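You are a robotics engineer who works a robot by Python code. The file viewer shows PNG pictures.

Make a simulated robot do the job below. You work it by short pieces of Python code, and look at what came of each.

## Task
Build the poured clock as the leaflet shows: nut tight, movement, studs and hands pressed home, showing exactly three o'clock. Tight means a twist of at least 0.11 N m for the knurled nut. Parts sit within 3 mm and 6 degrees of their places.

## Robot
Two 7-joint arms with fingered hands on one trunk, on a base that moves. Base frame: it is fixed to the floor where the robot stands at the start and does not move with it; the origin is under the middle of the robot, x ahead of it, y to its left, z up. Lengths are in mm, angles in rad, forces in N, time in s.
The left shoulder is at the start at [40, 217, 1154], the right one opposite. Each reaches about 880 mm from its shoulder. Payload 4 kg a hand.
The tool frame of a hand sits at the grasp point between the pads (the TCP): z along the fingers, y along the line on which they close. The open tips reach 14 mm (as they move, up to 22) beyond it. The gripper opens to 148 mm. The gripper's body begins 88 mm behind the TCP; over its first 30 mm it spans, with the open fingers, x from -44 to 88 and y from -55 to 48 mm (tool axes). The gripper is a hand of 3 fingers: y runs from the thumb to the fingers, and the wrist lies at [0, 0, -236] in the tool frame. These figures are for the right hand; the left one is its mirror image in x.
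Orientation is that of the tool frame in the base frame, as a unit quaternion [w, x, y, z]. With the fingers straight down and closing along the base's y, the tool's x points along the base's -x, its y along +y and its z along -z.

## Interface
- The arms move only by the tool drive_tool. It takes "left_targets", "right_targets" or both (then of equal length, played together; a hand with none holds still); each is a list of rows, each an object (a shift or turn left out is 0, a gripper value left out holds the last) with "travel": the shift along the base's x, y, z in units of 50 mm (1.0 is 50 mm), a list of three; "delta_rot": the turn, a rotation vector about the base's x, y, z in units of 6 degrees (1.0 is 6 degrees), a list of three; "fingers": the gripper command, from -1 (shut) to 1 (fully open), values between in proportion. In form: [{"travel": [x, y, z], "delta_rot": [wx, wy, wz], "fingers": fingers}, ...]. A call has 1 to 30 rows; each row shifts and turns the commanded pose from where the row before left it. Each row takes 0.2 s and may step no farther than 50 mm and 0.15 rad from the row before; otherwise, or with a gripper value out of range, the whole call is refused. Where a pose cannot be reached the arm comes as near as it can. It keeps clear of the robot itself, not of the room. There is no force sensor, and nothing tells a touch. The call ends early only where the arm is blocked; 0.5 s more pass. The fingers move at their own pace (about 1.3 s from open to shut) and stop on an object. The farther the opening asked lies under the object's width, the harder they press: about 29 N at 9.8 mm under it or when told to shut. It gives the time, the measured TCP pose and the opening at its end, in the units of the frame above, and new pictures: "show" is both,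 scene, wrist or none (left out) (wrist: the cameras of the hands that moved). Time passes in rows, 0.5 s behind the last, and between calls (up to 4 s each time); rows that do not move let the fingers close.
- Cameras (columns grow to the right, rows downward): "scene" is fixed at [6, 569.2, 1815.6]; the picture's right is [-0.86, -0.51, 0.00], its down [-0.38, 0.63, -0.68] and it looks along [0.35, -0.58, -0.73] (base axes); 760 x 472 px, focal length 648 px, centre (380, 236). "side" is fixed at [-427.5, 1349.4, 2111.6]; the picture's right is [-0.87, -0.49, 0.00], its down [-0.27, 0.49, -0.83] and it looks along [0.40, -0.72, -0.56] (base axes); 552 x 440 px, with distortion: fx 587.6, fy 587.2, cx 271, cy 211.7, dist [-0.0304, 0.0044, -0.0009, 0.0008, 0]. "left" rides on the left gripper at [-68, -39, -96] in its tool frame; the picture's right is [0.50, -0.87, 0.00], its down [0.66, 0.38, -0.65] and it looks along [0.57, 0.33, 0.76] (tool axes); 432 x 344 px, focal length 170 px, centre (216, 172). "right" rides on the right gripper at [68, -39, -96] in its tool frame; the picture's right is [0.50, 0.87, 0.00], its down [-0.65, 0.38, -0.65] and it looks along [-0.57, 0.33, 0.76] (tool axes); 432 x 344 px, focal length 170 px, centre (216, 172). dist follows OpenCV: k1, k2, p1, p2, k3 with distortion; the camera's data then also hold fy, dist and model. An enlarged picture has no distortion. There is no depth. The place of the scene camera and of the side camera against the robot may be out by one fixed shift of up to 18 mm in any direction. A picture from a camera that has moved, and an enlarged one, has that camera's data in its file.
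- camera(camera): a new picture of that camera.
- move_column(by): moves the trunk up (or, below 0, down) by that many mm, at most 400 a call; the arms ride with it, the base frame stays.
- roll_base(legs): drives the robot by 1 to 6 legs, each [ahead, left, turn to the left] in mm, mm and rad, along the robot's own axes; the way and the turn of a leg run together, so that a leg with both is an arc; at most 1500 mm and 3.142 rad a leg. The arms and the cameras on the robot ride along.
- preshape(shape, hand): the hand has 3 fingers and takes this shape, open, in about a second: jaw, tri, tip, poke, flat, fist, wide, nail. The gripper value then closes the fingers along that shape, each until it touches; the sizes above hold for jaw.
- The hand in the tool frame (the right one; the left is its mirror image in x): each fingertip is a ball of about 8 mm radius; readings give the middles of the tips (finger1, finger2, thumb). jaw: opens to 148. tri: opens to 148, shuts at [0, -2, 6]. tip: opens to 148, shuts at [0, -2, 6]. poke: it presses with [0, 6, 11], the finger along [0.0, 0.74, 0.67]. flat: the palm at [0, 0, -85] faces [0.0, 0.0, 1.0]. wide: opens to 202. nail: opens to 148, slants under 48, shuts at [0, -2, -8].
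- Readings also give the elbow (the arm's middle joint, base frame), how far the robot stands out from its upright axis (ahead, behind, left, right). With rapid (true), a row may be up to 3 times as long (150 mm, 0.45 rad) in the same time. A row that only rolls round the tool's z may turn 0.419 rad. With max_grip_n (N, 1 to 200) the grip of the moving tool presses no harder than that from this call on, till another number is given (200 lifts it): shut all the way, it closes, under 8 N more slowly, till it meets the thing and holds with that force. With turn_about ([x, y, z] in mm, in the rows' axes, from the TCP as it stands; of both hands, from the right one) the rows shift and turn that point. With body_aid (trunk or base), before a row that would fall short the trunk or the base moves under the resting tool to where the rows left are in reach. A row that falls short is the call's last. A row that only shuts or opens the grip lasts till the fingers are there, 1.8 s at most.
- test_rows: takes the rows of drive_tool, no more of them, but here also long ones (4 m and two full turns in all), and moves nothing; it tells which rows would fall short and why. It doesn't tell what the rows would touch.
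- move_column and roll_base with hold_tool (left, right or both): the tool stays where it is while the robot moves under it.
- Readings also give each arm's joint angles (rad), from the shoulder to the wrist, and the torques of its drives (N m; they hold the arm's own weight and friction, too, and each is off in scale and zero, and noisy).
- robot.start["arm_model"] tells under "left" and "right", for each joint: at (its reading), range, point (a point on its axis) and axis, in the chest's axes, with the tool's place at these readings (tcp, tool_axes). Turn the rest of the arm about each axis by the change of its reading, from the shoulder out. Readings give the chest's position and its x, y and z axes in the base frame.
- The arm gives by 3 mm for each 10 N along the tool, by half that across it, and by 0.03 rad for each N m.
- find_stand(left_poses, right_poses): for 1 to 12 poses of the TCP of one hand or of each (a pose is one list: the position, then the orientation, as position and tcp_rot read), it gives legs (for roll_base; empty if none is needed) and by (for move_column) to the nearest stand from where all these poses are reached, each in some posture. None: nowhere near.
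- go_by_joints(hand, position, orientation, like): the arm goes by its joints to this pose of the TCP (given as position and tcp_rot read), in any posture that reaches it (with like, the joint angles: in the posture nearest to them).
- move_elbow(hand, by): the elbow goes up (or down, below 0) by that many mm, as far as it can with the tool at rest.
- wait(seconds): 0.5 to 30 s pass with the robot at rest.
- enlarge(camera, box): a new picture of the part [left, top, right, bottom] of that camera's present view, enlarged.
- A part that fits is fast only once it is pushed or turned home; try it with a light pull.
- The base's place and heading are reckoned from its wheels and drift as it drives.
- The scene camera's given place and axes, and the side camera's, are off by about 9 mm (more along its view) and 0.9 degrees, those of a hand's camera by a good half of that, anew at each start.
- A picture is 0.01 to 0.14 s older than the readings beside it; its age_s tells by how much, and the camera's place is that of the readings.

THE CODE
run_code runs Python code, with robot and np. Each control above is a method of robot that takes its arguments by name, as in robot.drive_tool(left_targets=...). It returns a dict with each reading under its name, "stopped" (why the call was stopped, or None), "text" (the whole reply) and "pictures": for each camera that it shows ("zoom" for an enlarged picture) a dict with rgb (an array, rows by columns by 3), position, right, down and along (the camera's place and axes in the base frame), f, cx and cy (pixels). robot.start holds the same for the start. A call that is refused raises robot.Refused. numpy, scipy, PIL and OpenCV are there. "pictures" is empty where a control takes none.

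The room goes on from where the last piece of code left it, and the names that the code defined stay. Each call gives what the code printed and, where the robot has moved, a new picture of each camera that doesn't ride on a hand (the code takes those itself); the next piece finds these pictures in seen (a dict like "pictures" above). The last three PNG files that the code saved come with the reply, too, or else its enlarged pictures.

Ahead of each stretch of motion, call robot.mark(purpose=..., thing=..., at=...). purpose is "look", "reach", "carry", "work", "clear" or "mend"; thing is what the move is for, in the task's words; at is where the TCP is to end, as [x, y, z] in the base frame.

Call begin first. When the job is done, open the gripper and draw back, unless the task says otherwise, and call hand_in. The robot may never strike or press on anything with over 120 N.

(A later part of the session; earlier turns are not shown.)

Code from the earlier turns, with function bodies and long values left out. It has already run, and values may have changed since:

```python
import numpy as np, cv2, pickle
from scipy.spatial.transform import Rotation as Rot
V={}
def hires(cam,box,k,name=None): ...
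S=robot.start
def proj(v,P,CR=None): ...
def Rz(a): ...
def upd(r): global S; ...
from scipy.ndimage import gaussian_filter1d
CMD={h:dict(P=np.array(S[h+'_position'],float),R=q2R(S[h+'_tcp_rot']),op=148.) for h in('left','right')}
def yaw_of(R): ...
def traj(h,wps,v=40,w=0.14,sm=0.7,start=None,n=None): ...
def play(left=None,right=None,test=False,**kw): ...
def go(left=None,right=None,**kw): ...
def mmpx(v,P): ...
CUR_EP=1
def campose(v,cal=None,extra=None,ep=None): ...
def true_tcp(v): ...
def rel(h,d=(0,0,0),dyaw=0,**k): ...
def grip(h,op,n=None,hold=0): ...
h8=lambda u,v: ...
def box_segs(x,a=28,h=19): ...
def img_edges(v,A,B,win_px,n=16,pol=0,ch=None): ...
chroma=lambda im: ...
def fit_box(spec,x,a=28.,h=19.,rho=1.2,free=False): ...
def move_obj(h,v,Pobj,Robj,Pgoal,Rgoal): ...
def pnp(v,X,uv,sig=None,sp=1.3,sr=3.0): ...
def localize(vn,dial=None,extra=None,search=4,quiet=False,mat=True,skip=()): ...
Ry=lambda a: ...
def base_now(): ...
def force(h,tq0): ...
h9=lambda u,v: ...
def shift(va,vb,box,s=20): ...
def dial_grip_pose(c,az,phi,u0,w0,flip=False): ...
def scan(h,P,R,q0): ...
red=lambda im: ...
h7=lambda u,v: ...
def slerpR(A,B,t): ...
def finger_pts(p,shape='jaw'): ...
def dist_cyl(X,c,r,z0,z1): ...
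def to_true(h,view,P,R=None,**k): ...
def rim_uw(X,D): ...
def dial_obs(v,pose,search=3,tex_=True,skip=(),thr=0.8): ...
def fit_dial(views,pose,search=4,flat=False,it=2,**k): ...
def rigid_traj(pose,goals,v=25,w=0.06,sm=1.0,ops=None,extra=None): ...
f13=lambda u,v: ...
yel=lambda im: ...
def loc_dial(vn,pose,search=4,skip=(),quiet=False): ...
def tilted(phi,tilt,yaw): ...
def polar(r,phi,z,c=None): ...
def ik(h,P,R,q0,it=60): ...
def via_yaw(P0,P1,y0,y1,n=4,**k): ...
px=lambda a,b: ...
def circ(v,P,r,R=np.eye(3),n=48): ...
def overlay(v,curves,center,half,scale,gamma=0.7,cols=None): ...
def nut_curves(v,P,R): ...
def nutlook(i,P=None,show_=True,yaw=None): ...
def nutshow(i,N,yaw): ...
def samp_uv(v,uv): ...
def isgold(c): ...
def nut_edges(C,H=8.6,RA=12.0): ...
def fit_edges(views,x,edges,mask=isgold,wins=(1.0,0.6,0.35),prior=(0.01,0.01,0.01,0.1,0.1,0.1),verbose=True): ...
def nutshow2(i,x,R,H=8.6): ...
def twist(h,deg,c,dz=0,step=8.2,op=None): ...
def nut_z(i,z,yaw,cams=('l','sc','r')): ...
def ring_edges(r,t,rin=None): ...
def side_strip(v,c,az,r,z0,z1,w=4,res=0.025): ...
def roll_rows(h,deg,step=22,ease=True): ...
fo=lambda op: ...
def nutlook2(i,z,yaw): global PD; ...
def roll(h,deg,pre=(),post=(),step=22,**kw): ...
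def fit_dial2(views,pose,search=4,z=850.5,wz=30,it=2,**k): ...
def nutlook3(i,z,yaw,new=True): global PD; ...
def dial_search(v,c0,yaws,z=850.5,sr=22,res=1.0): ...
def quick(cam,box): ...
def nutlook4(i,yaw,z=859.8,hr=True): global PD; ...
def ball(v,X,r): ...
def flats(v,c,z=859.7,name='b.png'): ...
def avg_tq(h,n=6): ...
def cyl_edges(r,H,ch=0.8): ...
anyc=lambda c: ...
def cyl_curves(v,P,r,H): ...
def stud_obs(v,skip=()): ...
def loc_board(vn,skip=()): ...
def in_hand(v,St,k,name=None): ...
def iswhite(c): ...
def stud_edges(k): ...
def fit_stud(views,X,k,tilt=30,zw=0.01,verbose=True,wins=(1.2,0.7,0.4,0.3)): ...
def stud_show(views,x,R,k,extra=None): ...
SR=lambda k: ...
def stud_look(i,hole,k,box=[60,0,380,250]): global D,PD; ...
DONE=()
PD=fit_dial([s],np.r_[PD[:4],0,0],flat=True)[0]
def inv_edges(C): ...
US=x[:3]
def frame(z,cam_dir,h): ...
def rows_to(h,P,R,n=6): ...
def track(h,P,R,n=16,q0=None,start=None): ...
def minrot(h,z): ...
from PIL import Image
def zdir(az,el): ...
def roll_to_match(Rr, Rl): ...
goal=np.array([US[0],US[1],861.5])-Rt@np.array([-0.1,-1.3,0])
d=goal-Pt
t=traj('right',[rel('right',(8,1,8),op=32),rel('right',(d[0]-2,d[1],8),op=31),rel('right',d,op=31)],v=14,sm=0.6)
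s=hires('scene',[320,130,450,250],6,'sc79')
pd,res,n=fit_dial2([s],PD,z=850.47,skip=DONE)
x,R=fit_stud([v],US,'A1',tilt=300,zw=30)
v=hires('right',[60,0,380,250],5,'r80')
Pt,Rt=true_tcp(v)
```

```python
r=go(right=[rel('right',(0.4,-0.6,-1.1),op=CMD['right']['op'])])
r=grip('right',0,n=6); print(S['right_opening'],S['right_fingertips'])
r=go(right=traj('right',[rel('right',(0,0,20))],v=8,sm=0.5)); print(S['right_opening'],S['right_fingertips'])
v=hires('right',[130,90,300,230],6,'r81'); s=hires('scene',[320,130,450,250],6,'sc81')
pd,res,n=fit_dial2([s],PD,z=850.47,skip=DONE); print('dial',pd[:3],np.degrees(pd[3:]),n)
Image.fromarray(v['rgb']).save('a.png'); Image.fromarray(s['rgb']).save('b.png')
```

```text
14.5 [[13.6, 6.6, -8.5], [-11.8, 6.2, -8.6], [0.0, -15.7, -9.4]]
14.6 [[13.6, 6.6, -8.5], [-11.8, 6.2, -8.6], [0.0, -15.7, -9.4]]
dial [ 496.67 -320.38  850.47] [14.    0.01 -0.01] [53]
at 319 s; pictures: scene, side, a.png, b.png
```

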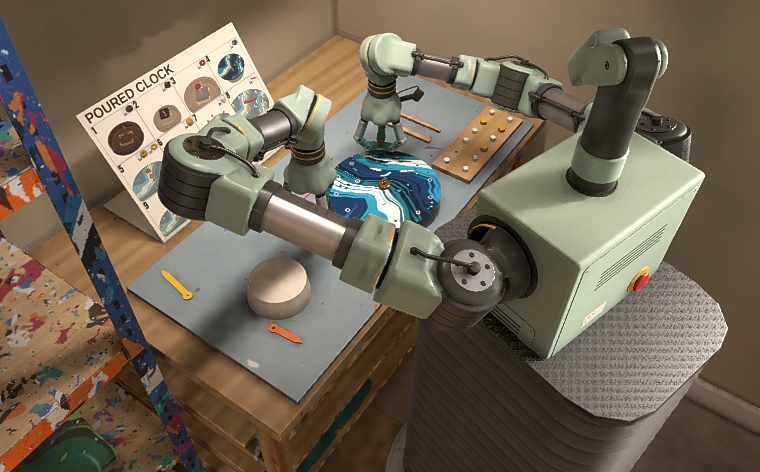

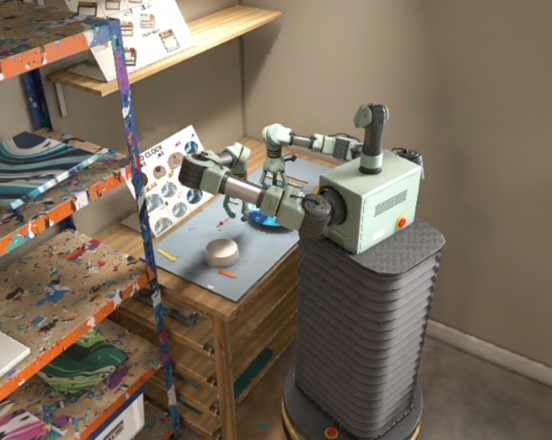

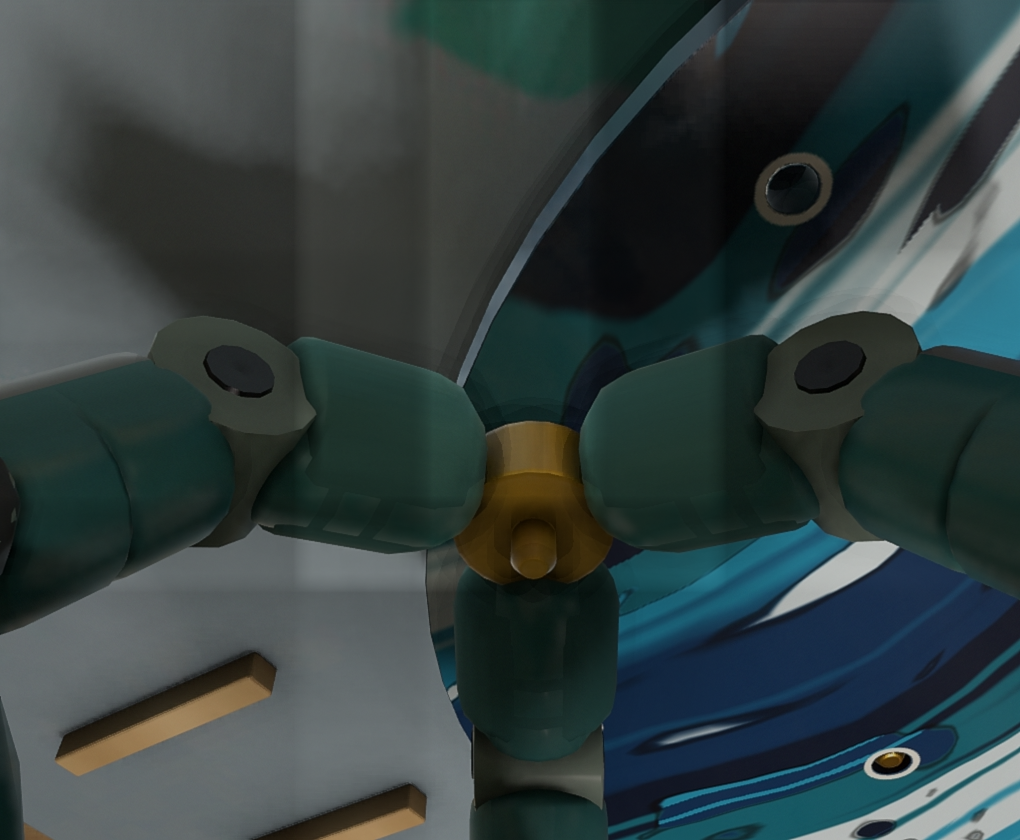

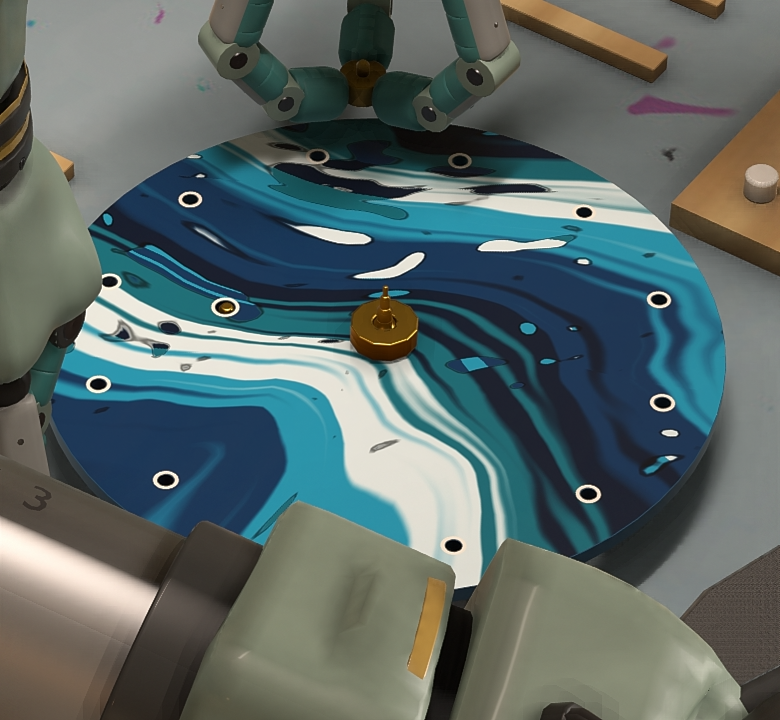

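```python
v=hires('right',[60,0,380,250],5,'r81b'); loc_dial('r81b',PD,skip=('d2',)); Pt,Rt=true_tcp(v); print(Pt,CMD['right']['P'])
def flip_edges(C):
    # pin-up stud, origin at the middle of the pin-side face, z along the pin
    E=[]; az=np.arctan2(C[1],C[0])
    for a in az+np.radians(np.arange(0,360,3)):
        n=np.array([np.cos(a),np.sin(a),0]); t=np.array([-n[1],n[0],0]); c=np.cos(a-az)
        if c>0.88: E.append((n*9+[0,0,-8.7],t)); E.append((n*9,t))
    for sg in(1,-1):
        a=az+sg*np.pi/2; n=np.array([np.cos(a),np.sin(a),0])
        for z in np.arange(0.6,4,0.4): E.append((n*2.5+[0,0,z],np.array([0,0,1.])))
    return np.array([e[0] for e in E]),np.array([e[1] for e in E])
X=Pt+Rt@np.array([0,-1.0,-11.3])
x,R=fit_edges([v,s],np.r_[X,0,0,0],flip_edges,mask=isgold,wins=(1.5,1.0,0.5,0.3),prior=(.01,.01,.01,100,10,10),verbose=True)
print('in tool',Rt.T@(x[:3]-Pt))
def flip_show(views,x,R,balls=()):
    ims=[]
    for w in views:
        h=int(18/mmpx(w,x[:3])); cs=[circ(w,x[:3],9,R),circ(w,x[:3]-8.7*R[:,2],9,R),circ(w,x[:3],2.5,R),circ(w,x[:3]+5.7*R[:,2],1.5,R)]+[ball(w,b,8) for b in balls]
        im=overlay(w,cs,proj(w,x[:3]-4*R[:,2]),h,300/h,gamma=0.6)[0]; ims.append(cv2.resize(im,(600,600)))
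    Image.fromarray(np.hstack(ims)).save('a.png')
flip_show([v,s],x,R,[Pt+Rt@(np.array(f)+[0,0,-2.3]) for f in S['right_fingertips']])
```

```text
r81b n 25 med 0.09 max 0.28 e [-1.82  0.61 -1.24 -0.39 -0.37  0.35]
[ 562.32 -415.61  866.43] [ 561.75 -415.32  866.66]
pos [ 562.31 -417.03  879.24] yaw 0.0 tilt deg [0.52 4.07] n [52, 46] med 0.052
in tool [  0.6   -1.22 -12.81]
at 319 s; pictures: a.png
```

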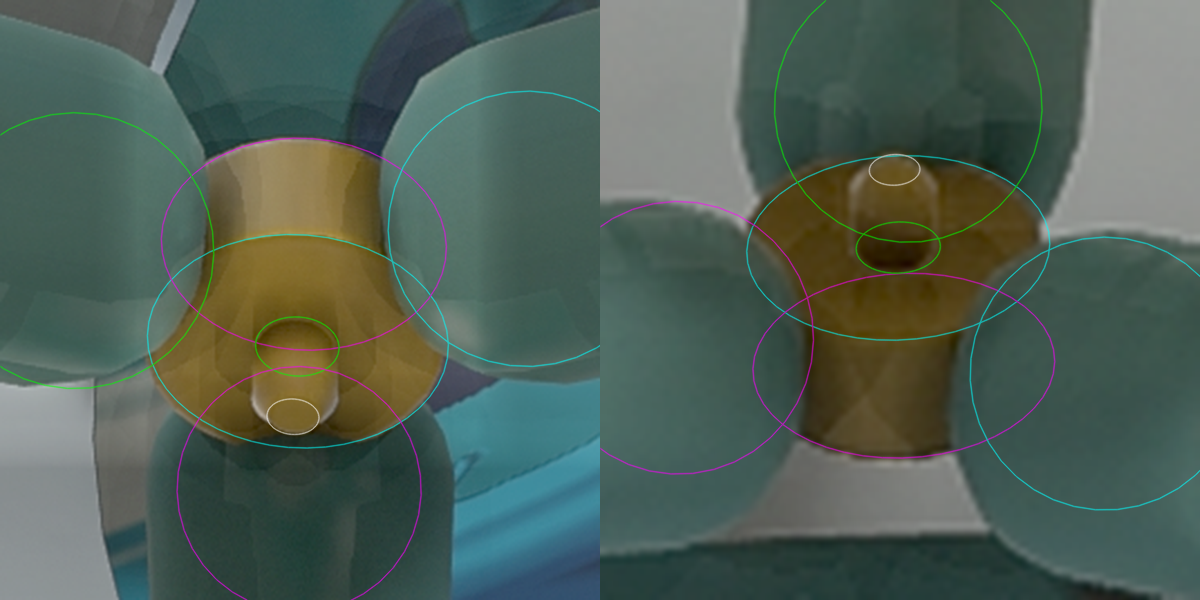

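```python
Sf=Rt.T@(x[:3]-Pt); print(Sf)
M=np.array([560,-300,975.]); zr=zdir(62,-10)
Rr=minrot('right',zr); Rl=minrot('left',-zr); d=roll_to_match(Rr,Rl); Rl=Rl@Rz(np.radians(d))
def mid(R0,R1,f): return Rot.from_rotvec(Rot.from_matrix(R1@R0.T).as_rotvec()*f).as_matrix()@R0
robot.mark(purpose='mend',thing='gold stud, turned over by passing it from hand to hand',at=M.tolist())
r=upd(robot.preshape(shape='nail',hand='left')); CMD['left']['op']=148
PL=M+zr*25
wr=[dict(P=CMD['right']['P']+[0,15,45],R=mid(CMD['right']['R'],Rr,0.12)),dict(P=M,R=Rr)]
wl=[dict(P=np.array([575,-185,975.]),R=mid(CMD['left']['R'],Rl,0.55),op=60),dict(P=PL,R=Rl,op=36)]
tl=traj('left',wl,v=25,w=0.12); tr=traj('right',wr,v=25,w=0.12); n=max(len(tl),len(tr))
tl=traj('left',wl,v=25,w=0.12,n=n); tr=traj('right',wr,v=25,w=0.12,n=n)
for a,b in zip(tl,tr):
    print(np.round(a['P']),np.round(a['P']+a['R']@[-68,-39,-96]),round(a['op']),np.round(b['P']),np.round(b['P']+b['R']@[68,-39,-96]),round(np.linalg.norm(a['P']-b['P'])))
print(play(tl,tr,test=True))
```

```text
[  0.6   -1.22 -12.81]
[ 532. -113.  932.] [ 602. -149. 1027.] 145 [ 562. -414.  872.] [ 517. -480.  966.] 308
[ 535. -119.  935.] [ 613. -148. 1028.] 137 [ 562. -410.  883.] [ 515. -480.  974.] 297
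[ 540. -127.  940.] [ 625. -147. 1028.] 128 [ 562. -404.  898.] [ 512. -479.  984.] 281
[ 545. -136.  945.] [ 638. -147. 1027.] 118 [ 562. -397.  911.] [ 509. -478.  989.] 264
[ 551. -144.  951.] [ 649. -147. 1025.] 108 [ 562. -390.  918.] [ 506. -476.  987.] 248
[ 556. -153.  956.] [ 660. -147. 1022.] 98 [ 561. -382.  923.] [ 503. -474.  982.] 232
[ 561. -161.  961.] [ 670. -147. 1018.] 88 [ 561. -375.  928.] [ 501. -471.  977.] 216
[ 566. -170.  966.] [ 679. -149. 1013.] 78 [ 561. -367.  933.] [ 499. -467.  971.] 200
[ 571. -178.  971.] [ 686. -151. 1006.] 68 [ 561. -359.  937.] [ 497. -462.  965.] 184
[ 574. -188.  974.] [ 691. -155.  998.] 61 [ 561. -352.  942.] [ 496. -456.  958.] 167
[ 574. -201.  974.] [ 692. -162.  986.] 56 [ 561. -344.  947.] [ 495. -449.  951.] 147
[ 574. -213.  974.] [ 690. -171.  973.] 53 [ 561. -337.  952.] [ 495. -442.  945.] 126
[ 573. -226.  973.] [ 688. -181.  960.] 49 [ 561. -329.  957.] [ 496. -433.  938.] 105
[ 573. -239.  972.] [ 685. -192.  947.] 46 [ 560. -321.  961.] [ 497. -423.  931.] 84
[ 573. -252.  972.] [ 680. -204.  934.] 43 [ 560. -314.  966.] [ 498. -413.  925.] 63
[ 572. -265.  971.] [ 675. -217.  921.] 40 [ 560. -307.  971.] [ 500. -402.  920.] 44
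[ 572. -274.  971.] [ 670. -227.  912.] 37 [ 560. -302.  974.] [ 501. -395.  916.] 30
[ 572. -278.  971.] [ 668. -232.  908.] 36 [ 560. -300.  975.] [ 502. -391.  915.] 25
True
at 320 s; pictures: scene, side
```

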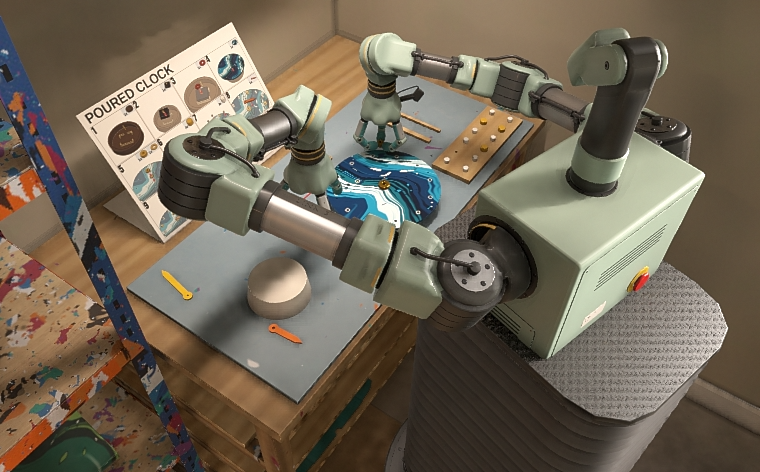

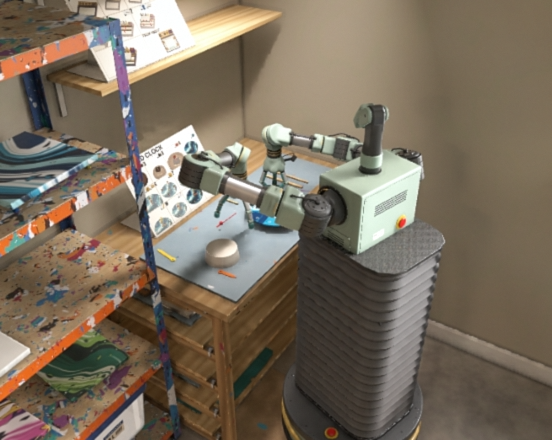

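```python
r=play(tl,tr); print(r['stopped'],S['right_opening'],S['left_opening'],S['left_fingertips'],S['right_fingertips'])
print(S['left_position'],S['right_position'],S['left_elbow'],S['right_elbow'],S['chest position'])
vl=hires('left',[110,70,320,250],5,'l82'); vr=hires('right',[110,70,320,250],5,'r82')
Image.fromarray(vl['rgb']).save('a.png'); Image.fromarray(vr['rgb']).save('b.png')
```

```text
None 14.6 35.0 [[-22.8, 12.6, -8.0], [21.6, 12.0, -8.9], [-0.3, -26.1, -7.7]] [[13.6, 6.6, -8.5], [-11.7, 6.0, -8.0], [0.0, -15.7, -9.4]]
[572.6, -276.7, 971.1] [560.2, -301.0, 975.9] [484.3, 128.8, 997.9] [194.3, -495.0, 899.0] [49.4, -114.1, 1156.7]
at 325 s; pictures: scene, side, a.png, b.png
```

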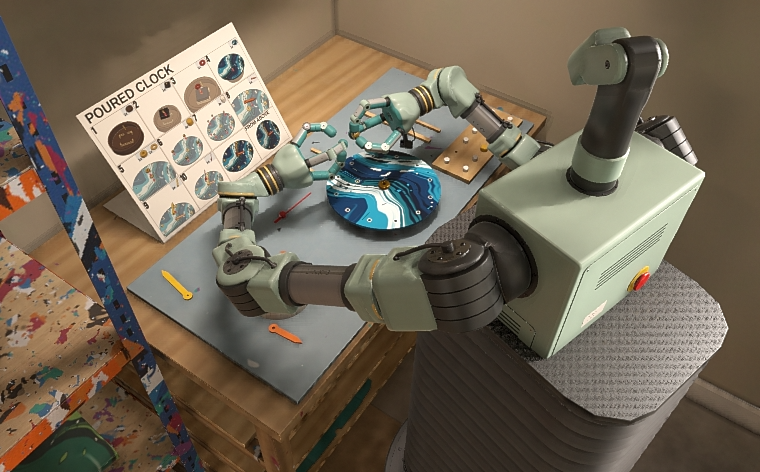

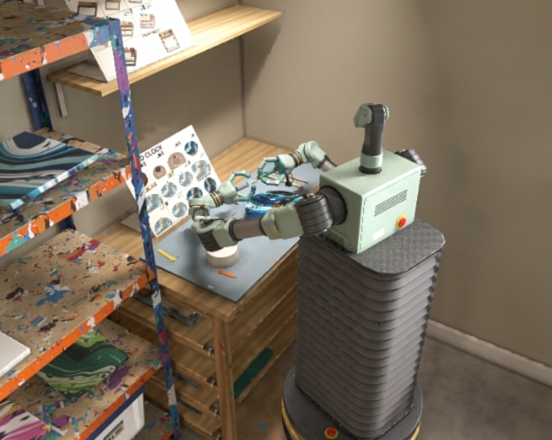

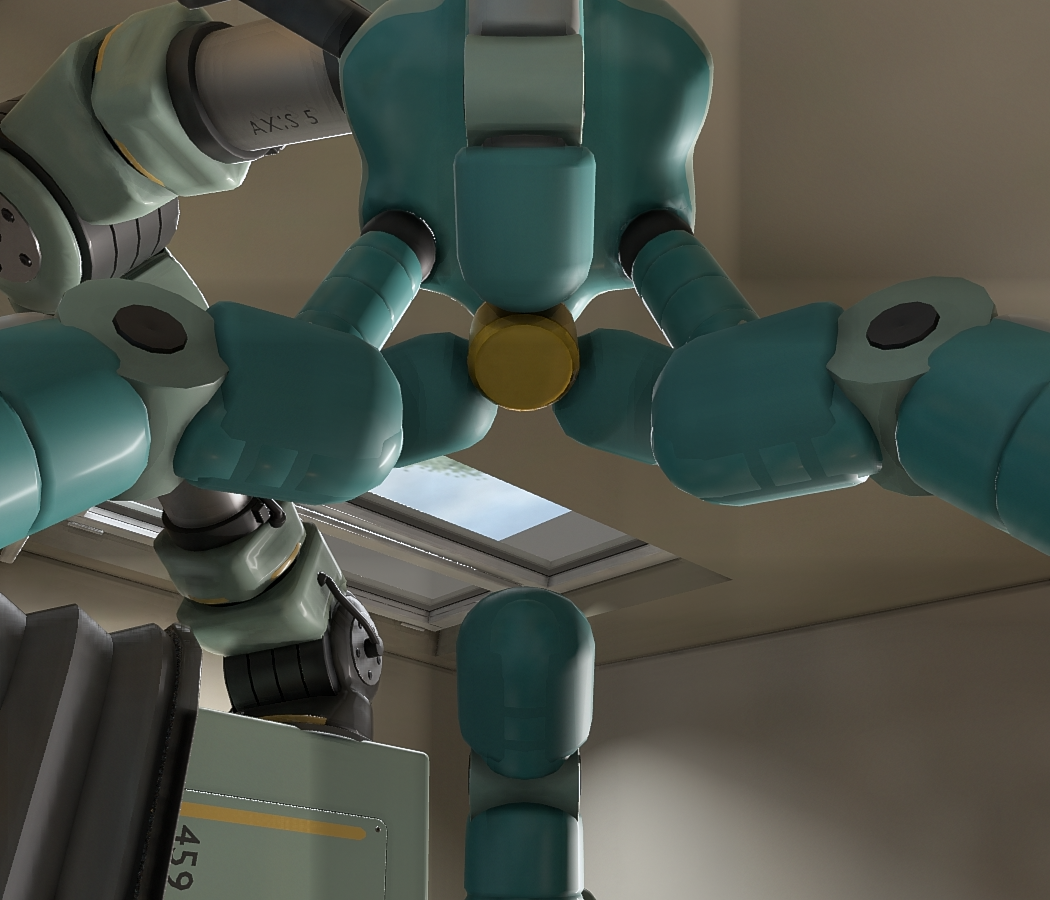

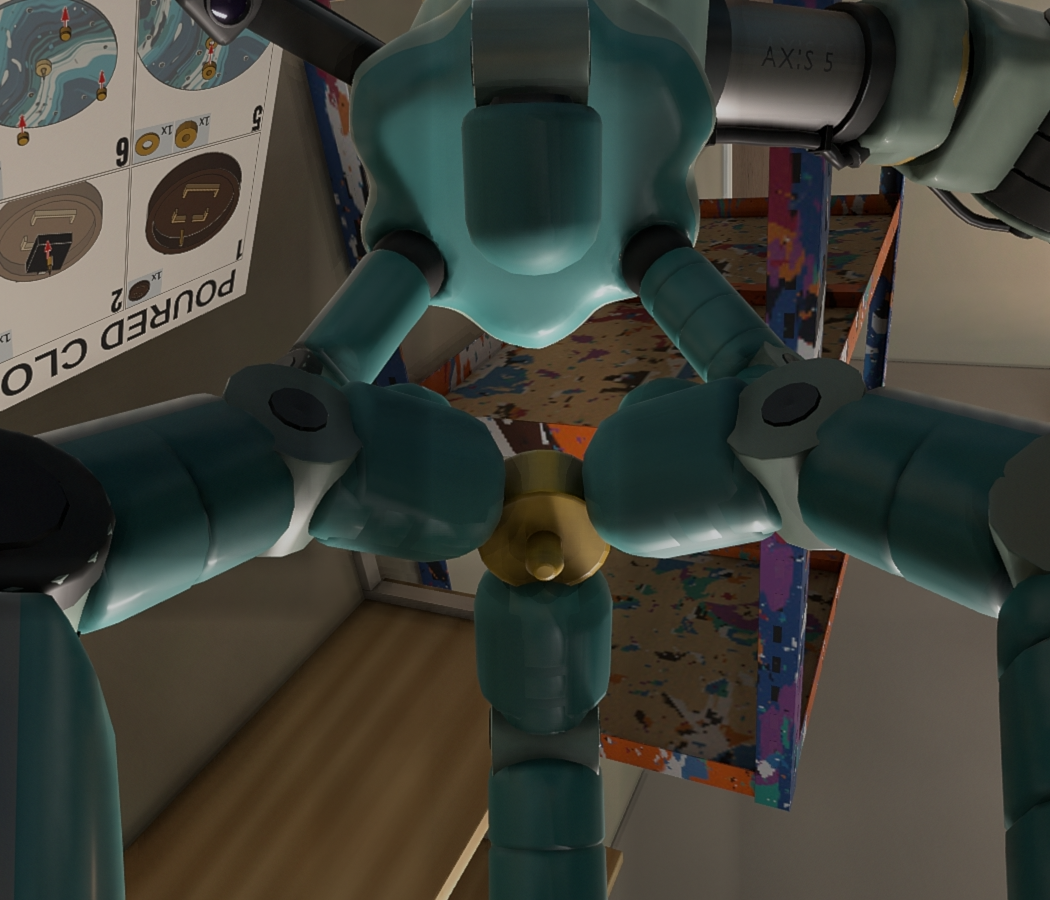

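```python
for w in(vl,vr): w.setdefault('ep',CUR_EP); w.setdefault('e',np.zeros(6))
s=hires('scene',[310,95,390,175],6,'sc82')
Pl,Rlt=true_tcp(vl); Pr,Rrt=true_tcp(vr)
Xs=Pr+Rrt@(Sf+[0,0,9.7]); print('stud top by the right arm, in left frame',Rlt.T@(Xs-Pl),'axis',Rlt.T@Rrt[:,2])
print('by readings', (lambda Rq,Rq2: Rq2.T@(np.array(S['right_position'])+Rq@(Sf+[0,0,12.0])-np.array(S['left_position'])))(*[Rot.from_quat(np.roll(S[h+'_tcp_rot'],-1)).as_matrix() for h in('right','left')]))
from scipy.optimize import least_squares
import cv2
def gold_contour(w,c,rad):
    im=w['rgb'].astype(float); g=(im[...,0]-im[...,2])/(im.sum(2)+30)
    pts=[]
    for a in np.radians(np.arange(0,360,3)):
        rr=np.arange(rad*0.8,rad*1.2,0.25); xs=c[0]+rr*np.cos(a); ys=c[1]+rr*np.sin(a)
        p=cv2.remap(g.astype(np.float32),xs[None].astype(np.float32),ys[None].astype(np.float32),cv2.INTER_LINEAR)[0]
        dp=np.gradient(gaussian_filter1d(p,3)); i=np.argmin(dp); pts.append((xs[i],ys[i],-dp[i]))
    return np.array(pts)
ims=[]
for w,hh in((vl,40),(vr,40),(s,45)):
    bl=[Pl+Rlt@np.array(f) for f in S['left_fingertips']]; br=[Pr+Rrt@(np.array(f)+[0,0,-2.3]) for f in S['right_fingertips']]
    h=int(hh/mmpx(w,Xs)); cs=[circ(w,Xs-Rrt[:,2],9,Rrt),circ(w,Xs-9.7*Rrt[:,2],9,Rrt)]+[ball(w,b,8.5) for b in bl+br]
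    im=overlay(w,cs,proj(w,Xs+Rrt[:,2]*15),h,400/h,gamma=0.6)[0]; ims.append(cv2.resize(im,(800,800)))
for im,nm in zip(ims,'abc'): Image.fromarray(im).save(nm+'.png')
```

```text
stud top by the right arm, in left frame [-0.29 -1.22 31.9 ] axis [ 0.01  0.   -1.  ]
by readings [-1.5  -0.45 28.5 ]
at 325 s; pictures: a.png, b.png, c.png
```

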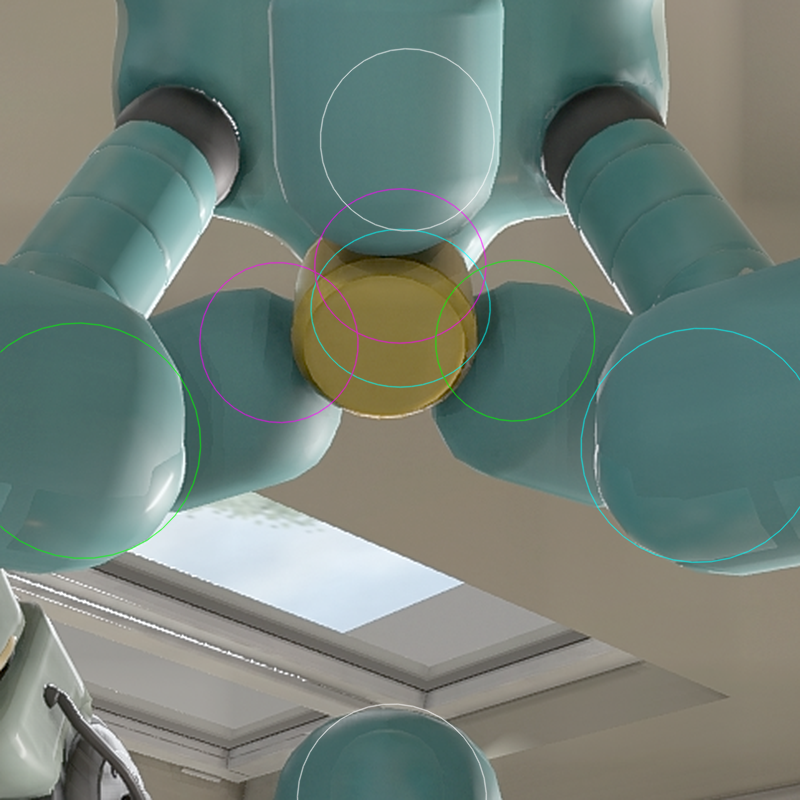

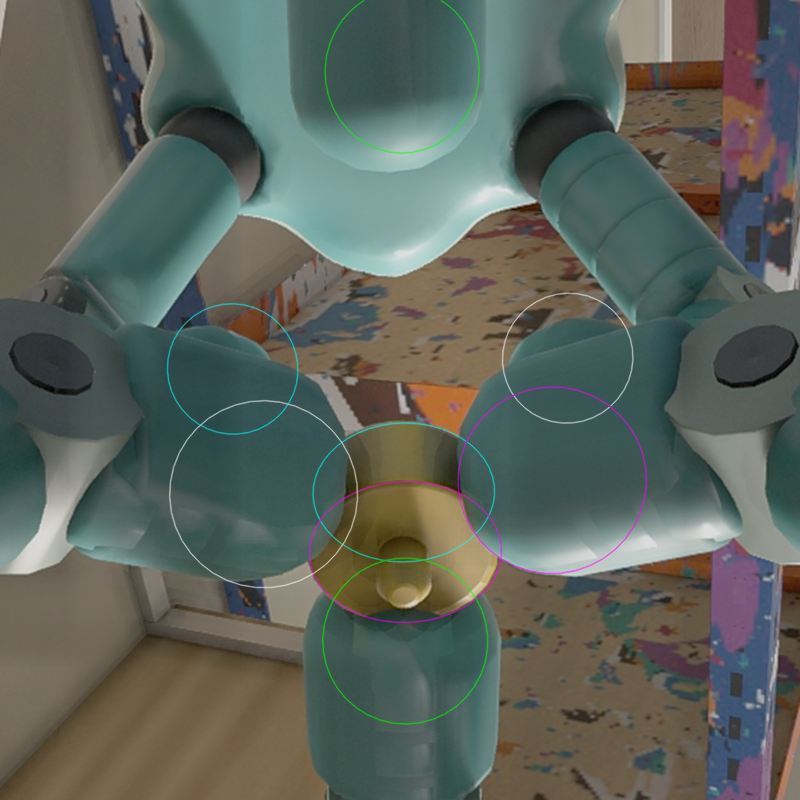

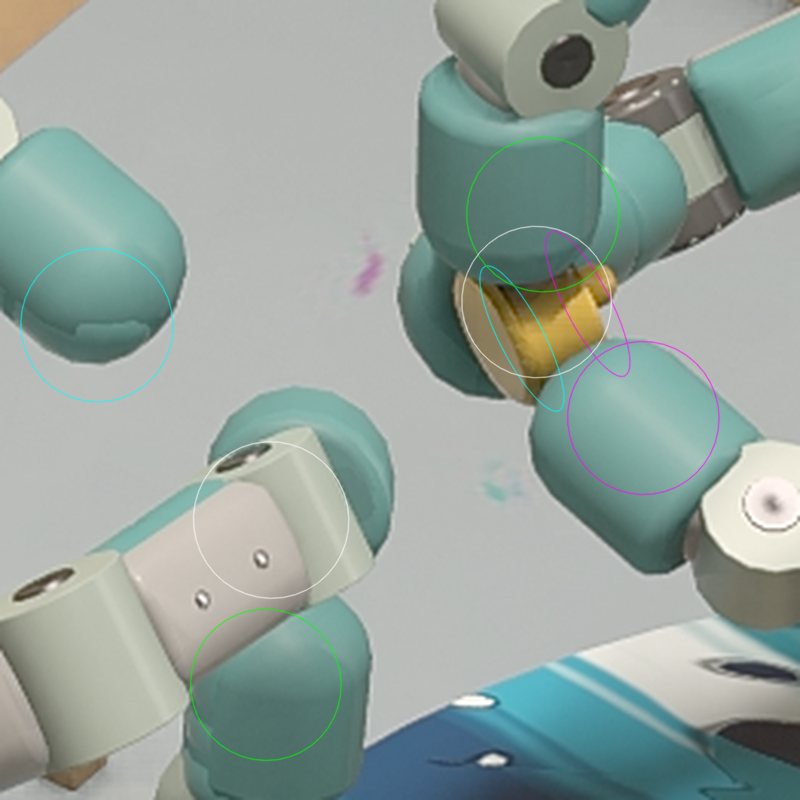

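```python
def fit_in_tool(v,X0,edges,tiltprior=10,wins=(2.5,1.2,0.6,0.3),mask=isgold,Rb=None):
    """fit in the hand's own frame; the stud's axis (top) looks at the palm"""
    Pt,Rt=true_tcp(v); Rb=Rt@np.diag([-1,1,-1.]) if Rb is None else Rb
    x=np.r_[X0,0,0]; x0=x.copy(); Rf=lambda x:Rb@Rot.from_rotvec([x[3],x[4],0]).as_matrix()
    for win in wins:
        R=Rf(x); X0_=Pt+Rt@x[:3]; C=campose(v)[0]; P,Tn=edges(R.T@(C-X0_)); X=P@R.T+X0_
        uv=proj(v,X); tv=proj(v,X+0.1*Tn@R.T)-uv; tv/=np.linalg.norm(tv,axis=1)[:,None]; nv=np.c_[-tv[:,1],tv[:,0]]
        mp=mmpx(v,X0_); ts=np.arange(-win-0.4,win+0.41,0.04)
        c=np.mean([samp_uv(v,uv[:,None]+nv[:,None]*(ts/mp)[None,:,None]+tv[:,None]*o/mp) for o in(-0.3,0,0.3)],0)
        g=np.linalg.norm(gaussian_filter1d(np.log(c+12),3,axis=1,order=1),axis=2)[:,10:-10]; i=g.argmax(1); k=np.arange(len(i))
        ok=(i>0)&(i<g.shape[1]-1)&(g.max(1)>0.008)&(mask(c[k,i+2])|mask(c[k,i+18]))
        P_,u_,n_=P[ok],(uv+nv*(ts[10:-10][i]/mp)[:,None])[ok],nv[ok]
        res=lambda x:np.r_[((proj(v,P_@Rf(x).T+Pt+Rt@x[:3])-u_)*n_).sum(1)*mp,(x-x0)*[.01,.01,.01,tiltprior,tiltprior]]
        q=least_squares(res,x,loss='cauchy',f_scale=0.06+0.1*win); x=q.x
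    print('in tool',x[:3],'tilt',np.degrees(x[3:]),len(P_),'med %.3f'%np.median(np.abs(q.fun[:-5])))
    return x[:3],Pt+Rt@x[:3],Rf(x)
def top_edges(C):
    E=[]; az=np.arctan2(C[1],C[0])
    for a in az+np.radians(np.arange(0,360,4)):
        n=np.array([np.cos(a),np.sin(a),0]); t=np.array([-n[1],n[0],0]); c=np.cos(a-az)
        if c>0.5: E.append((n*9+[0,0,-1.0],t))
        elif c<0.1: E.append((n*9.03+[0,0,-0.95],t))
    return np.array([e[0] for e in E]),np.array([e[1] for e in E])
for X0 in ([-0.5,-2.5,27.5],[1,-2,28.5],[-1.5,-3,26]):
    xt,Xw,Rw=fit_in_tool(vl,np.array(X0),top_edges,tiltprior=30)
stud_show([vl,s],np.r_[Xw,0,0,0],Rw,'A1')
```

```text
in tool [-1.6  -0.16 25.61] tilt [ 0.04 -1.7 ] 70 med 0.040
in tool [-1.58 -0.15 25.65] tilt [ 0.03 -1.62] 70 med 0.041
in tool [-1.62 -0.17 25.56] tilt [ 0.03 -1.76] 70 med 0.043
at 325 s; pictures: a.png
```

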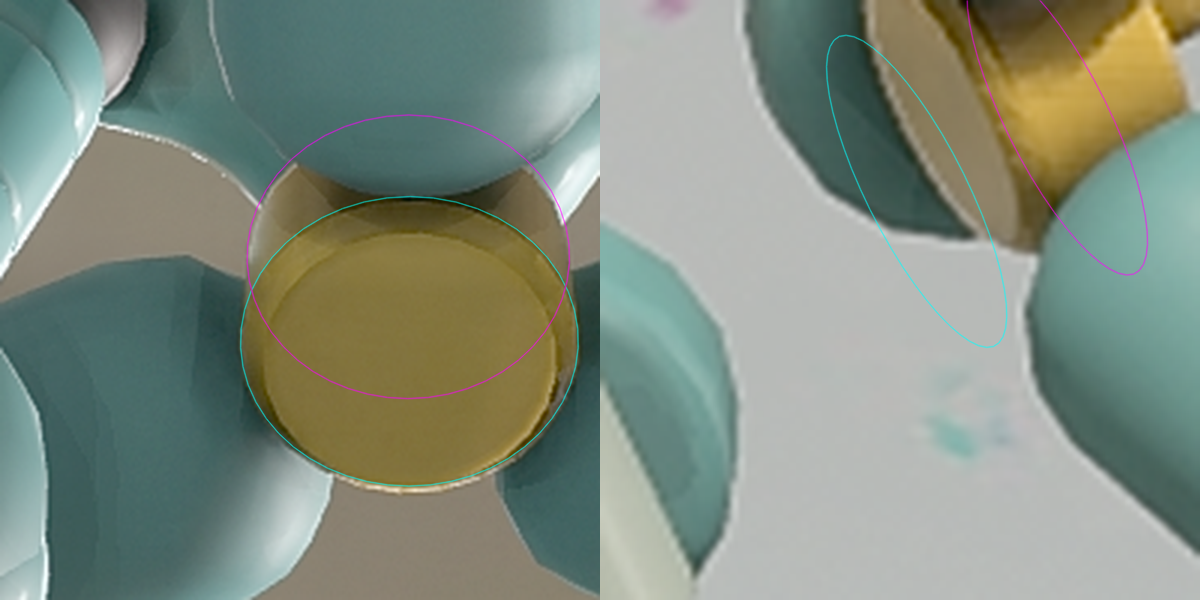

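```python
zl=CMD['left']['R'][:,2]
t=traj('left',[rel('left',zl*32+CMD['left']['R']@np.array([-0.5,0.7,0]),op=34)],v=8,sm=0.6)
print(play(left=t,test=True))
r=go(left=t); print(r['stopped'],S['right_opening'],S['left_opening'],S['left_fingertips'],S['left_position'],S['right_position'])
vl=hires('left',[130,90,300,230],6,'l83'); vr=hires('right',[130,90,300,230],6,'r83'); s=hires('scene',[320,105,380,160],6,'sc83')
for w in(vl,vr): w.setdefault('ep',CUR_EP); w.setdefault('e',np.zeros(6))
xt,Xw,Rw=fit_in_tool(vl,np.array([-1.2,-0.8,-6]),top_edges,tiltprior=100)
Image.fromarray(vl['rgb']).save('a.png'); Image.fromarray(vr['rgb']).save('b.png'); Image.fromarray(s['rgb']).resize((1080,990),Image.BICUBIC).save('c.png')
```

```text
True
None 14.6 34.5 [[-21.6, 13.5, -8.2], [21.9, 12.3, -8.0], [-0.4, -24.4, -8.0]] [557.2, -304.8, 976.2] [558.9, -299.6, 975.2]
in tool [-1.   -0.54 -6.87] tilt [ 0.   -0.01] 69 med 0.060
at 326 s; pictures: scene, side, a.png, b.png, c.png
```

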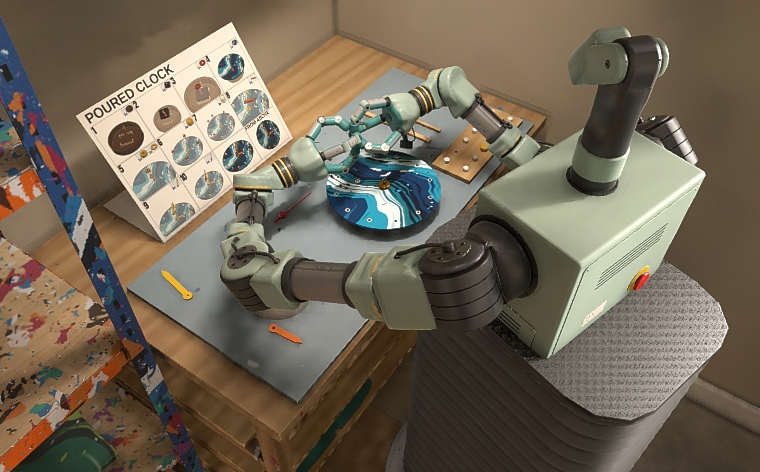

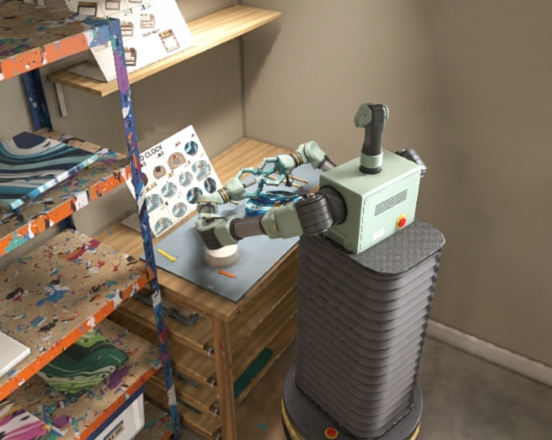

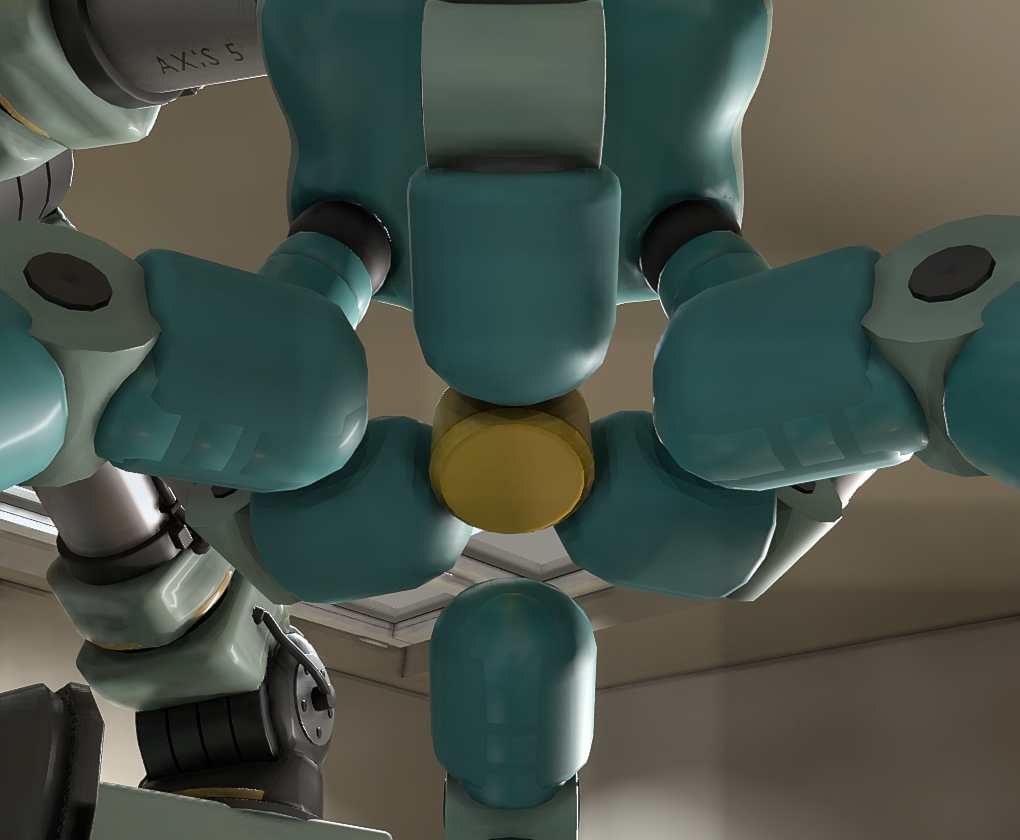

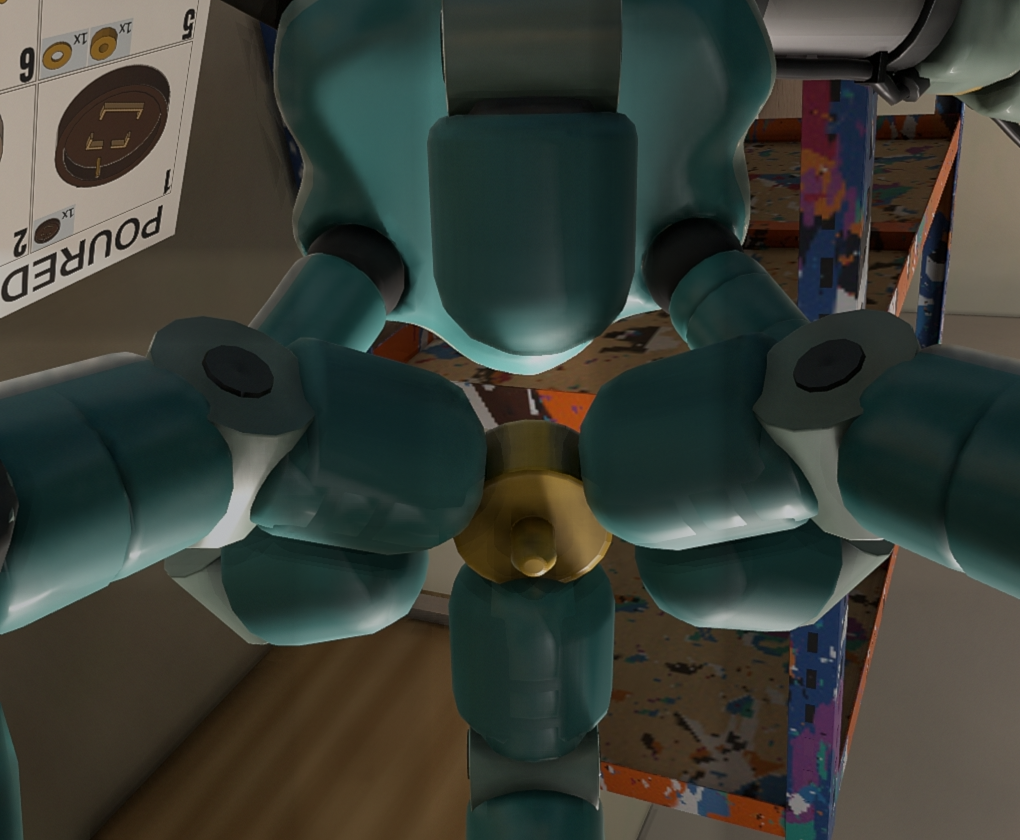

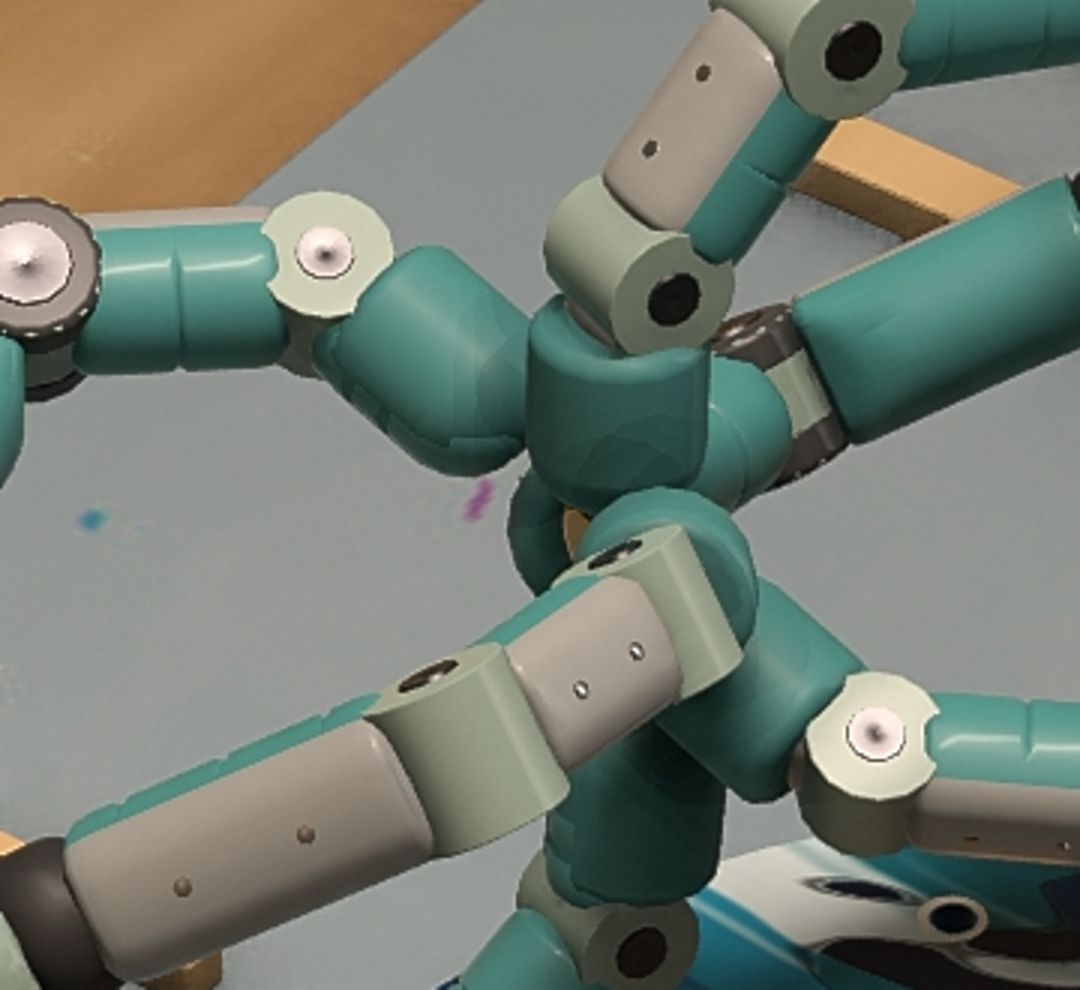

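```python
r=go(left=traj('left',[rel('left',zl*5.5,op=30)],v=4,sm=0.4))
vl=hires('left',[130,90,300,230],6,'l84'); vl.setdefault('ep',CUR_EP); vl.setdefault('e',np.zeros(6))
xt,Xw,Rw=fit_in_tool(vl,np.array([-1.0,-0.6,-12.3]),top_edges,tiltprior=100)
print(S['left_opening'],S['right_opening'])
if abs(xt[2]+12.3)<1.0 and np.hypot(xt[0]+1,xt[1]+0.6)<1.3:
    r=grip('left',0,n=6); print('closed',S['left_opening'],S['left_fingertips'],S['right_opening'],S['right_fingertips'])
vl=hires('left',[130,90,300,230],6,'l85'); vr=hires('right',[130,90,300,230],6,'r85')
Image.fromarray(vl['rgb']).save('a.png'); Image.fromarray(vr['rgb']).save('b.png')
```

```text
in tool [ -1.08  -0.52 -11.87] tilt [ 0.   -0.01] 70 med 0.031
28.8 14.6
closed 15.3 [[-12.1, 7.2, -7.8], [13.0, 6.8, -7.7], [-0.2, -15.1, -10.3]] 15.0 [[13.8, 6.7, -8.6], [-12.6, 6.1, -7.9], [0.0, -15.7, -9.4]]
at 329 s; pictures: scene, side, a.png, b.png
```

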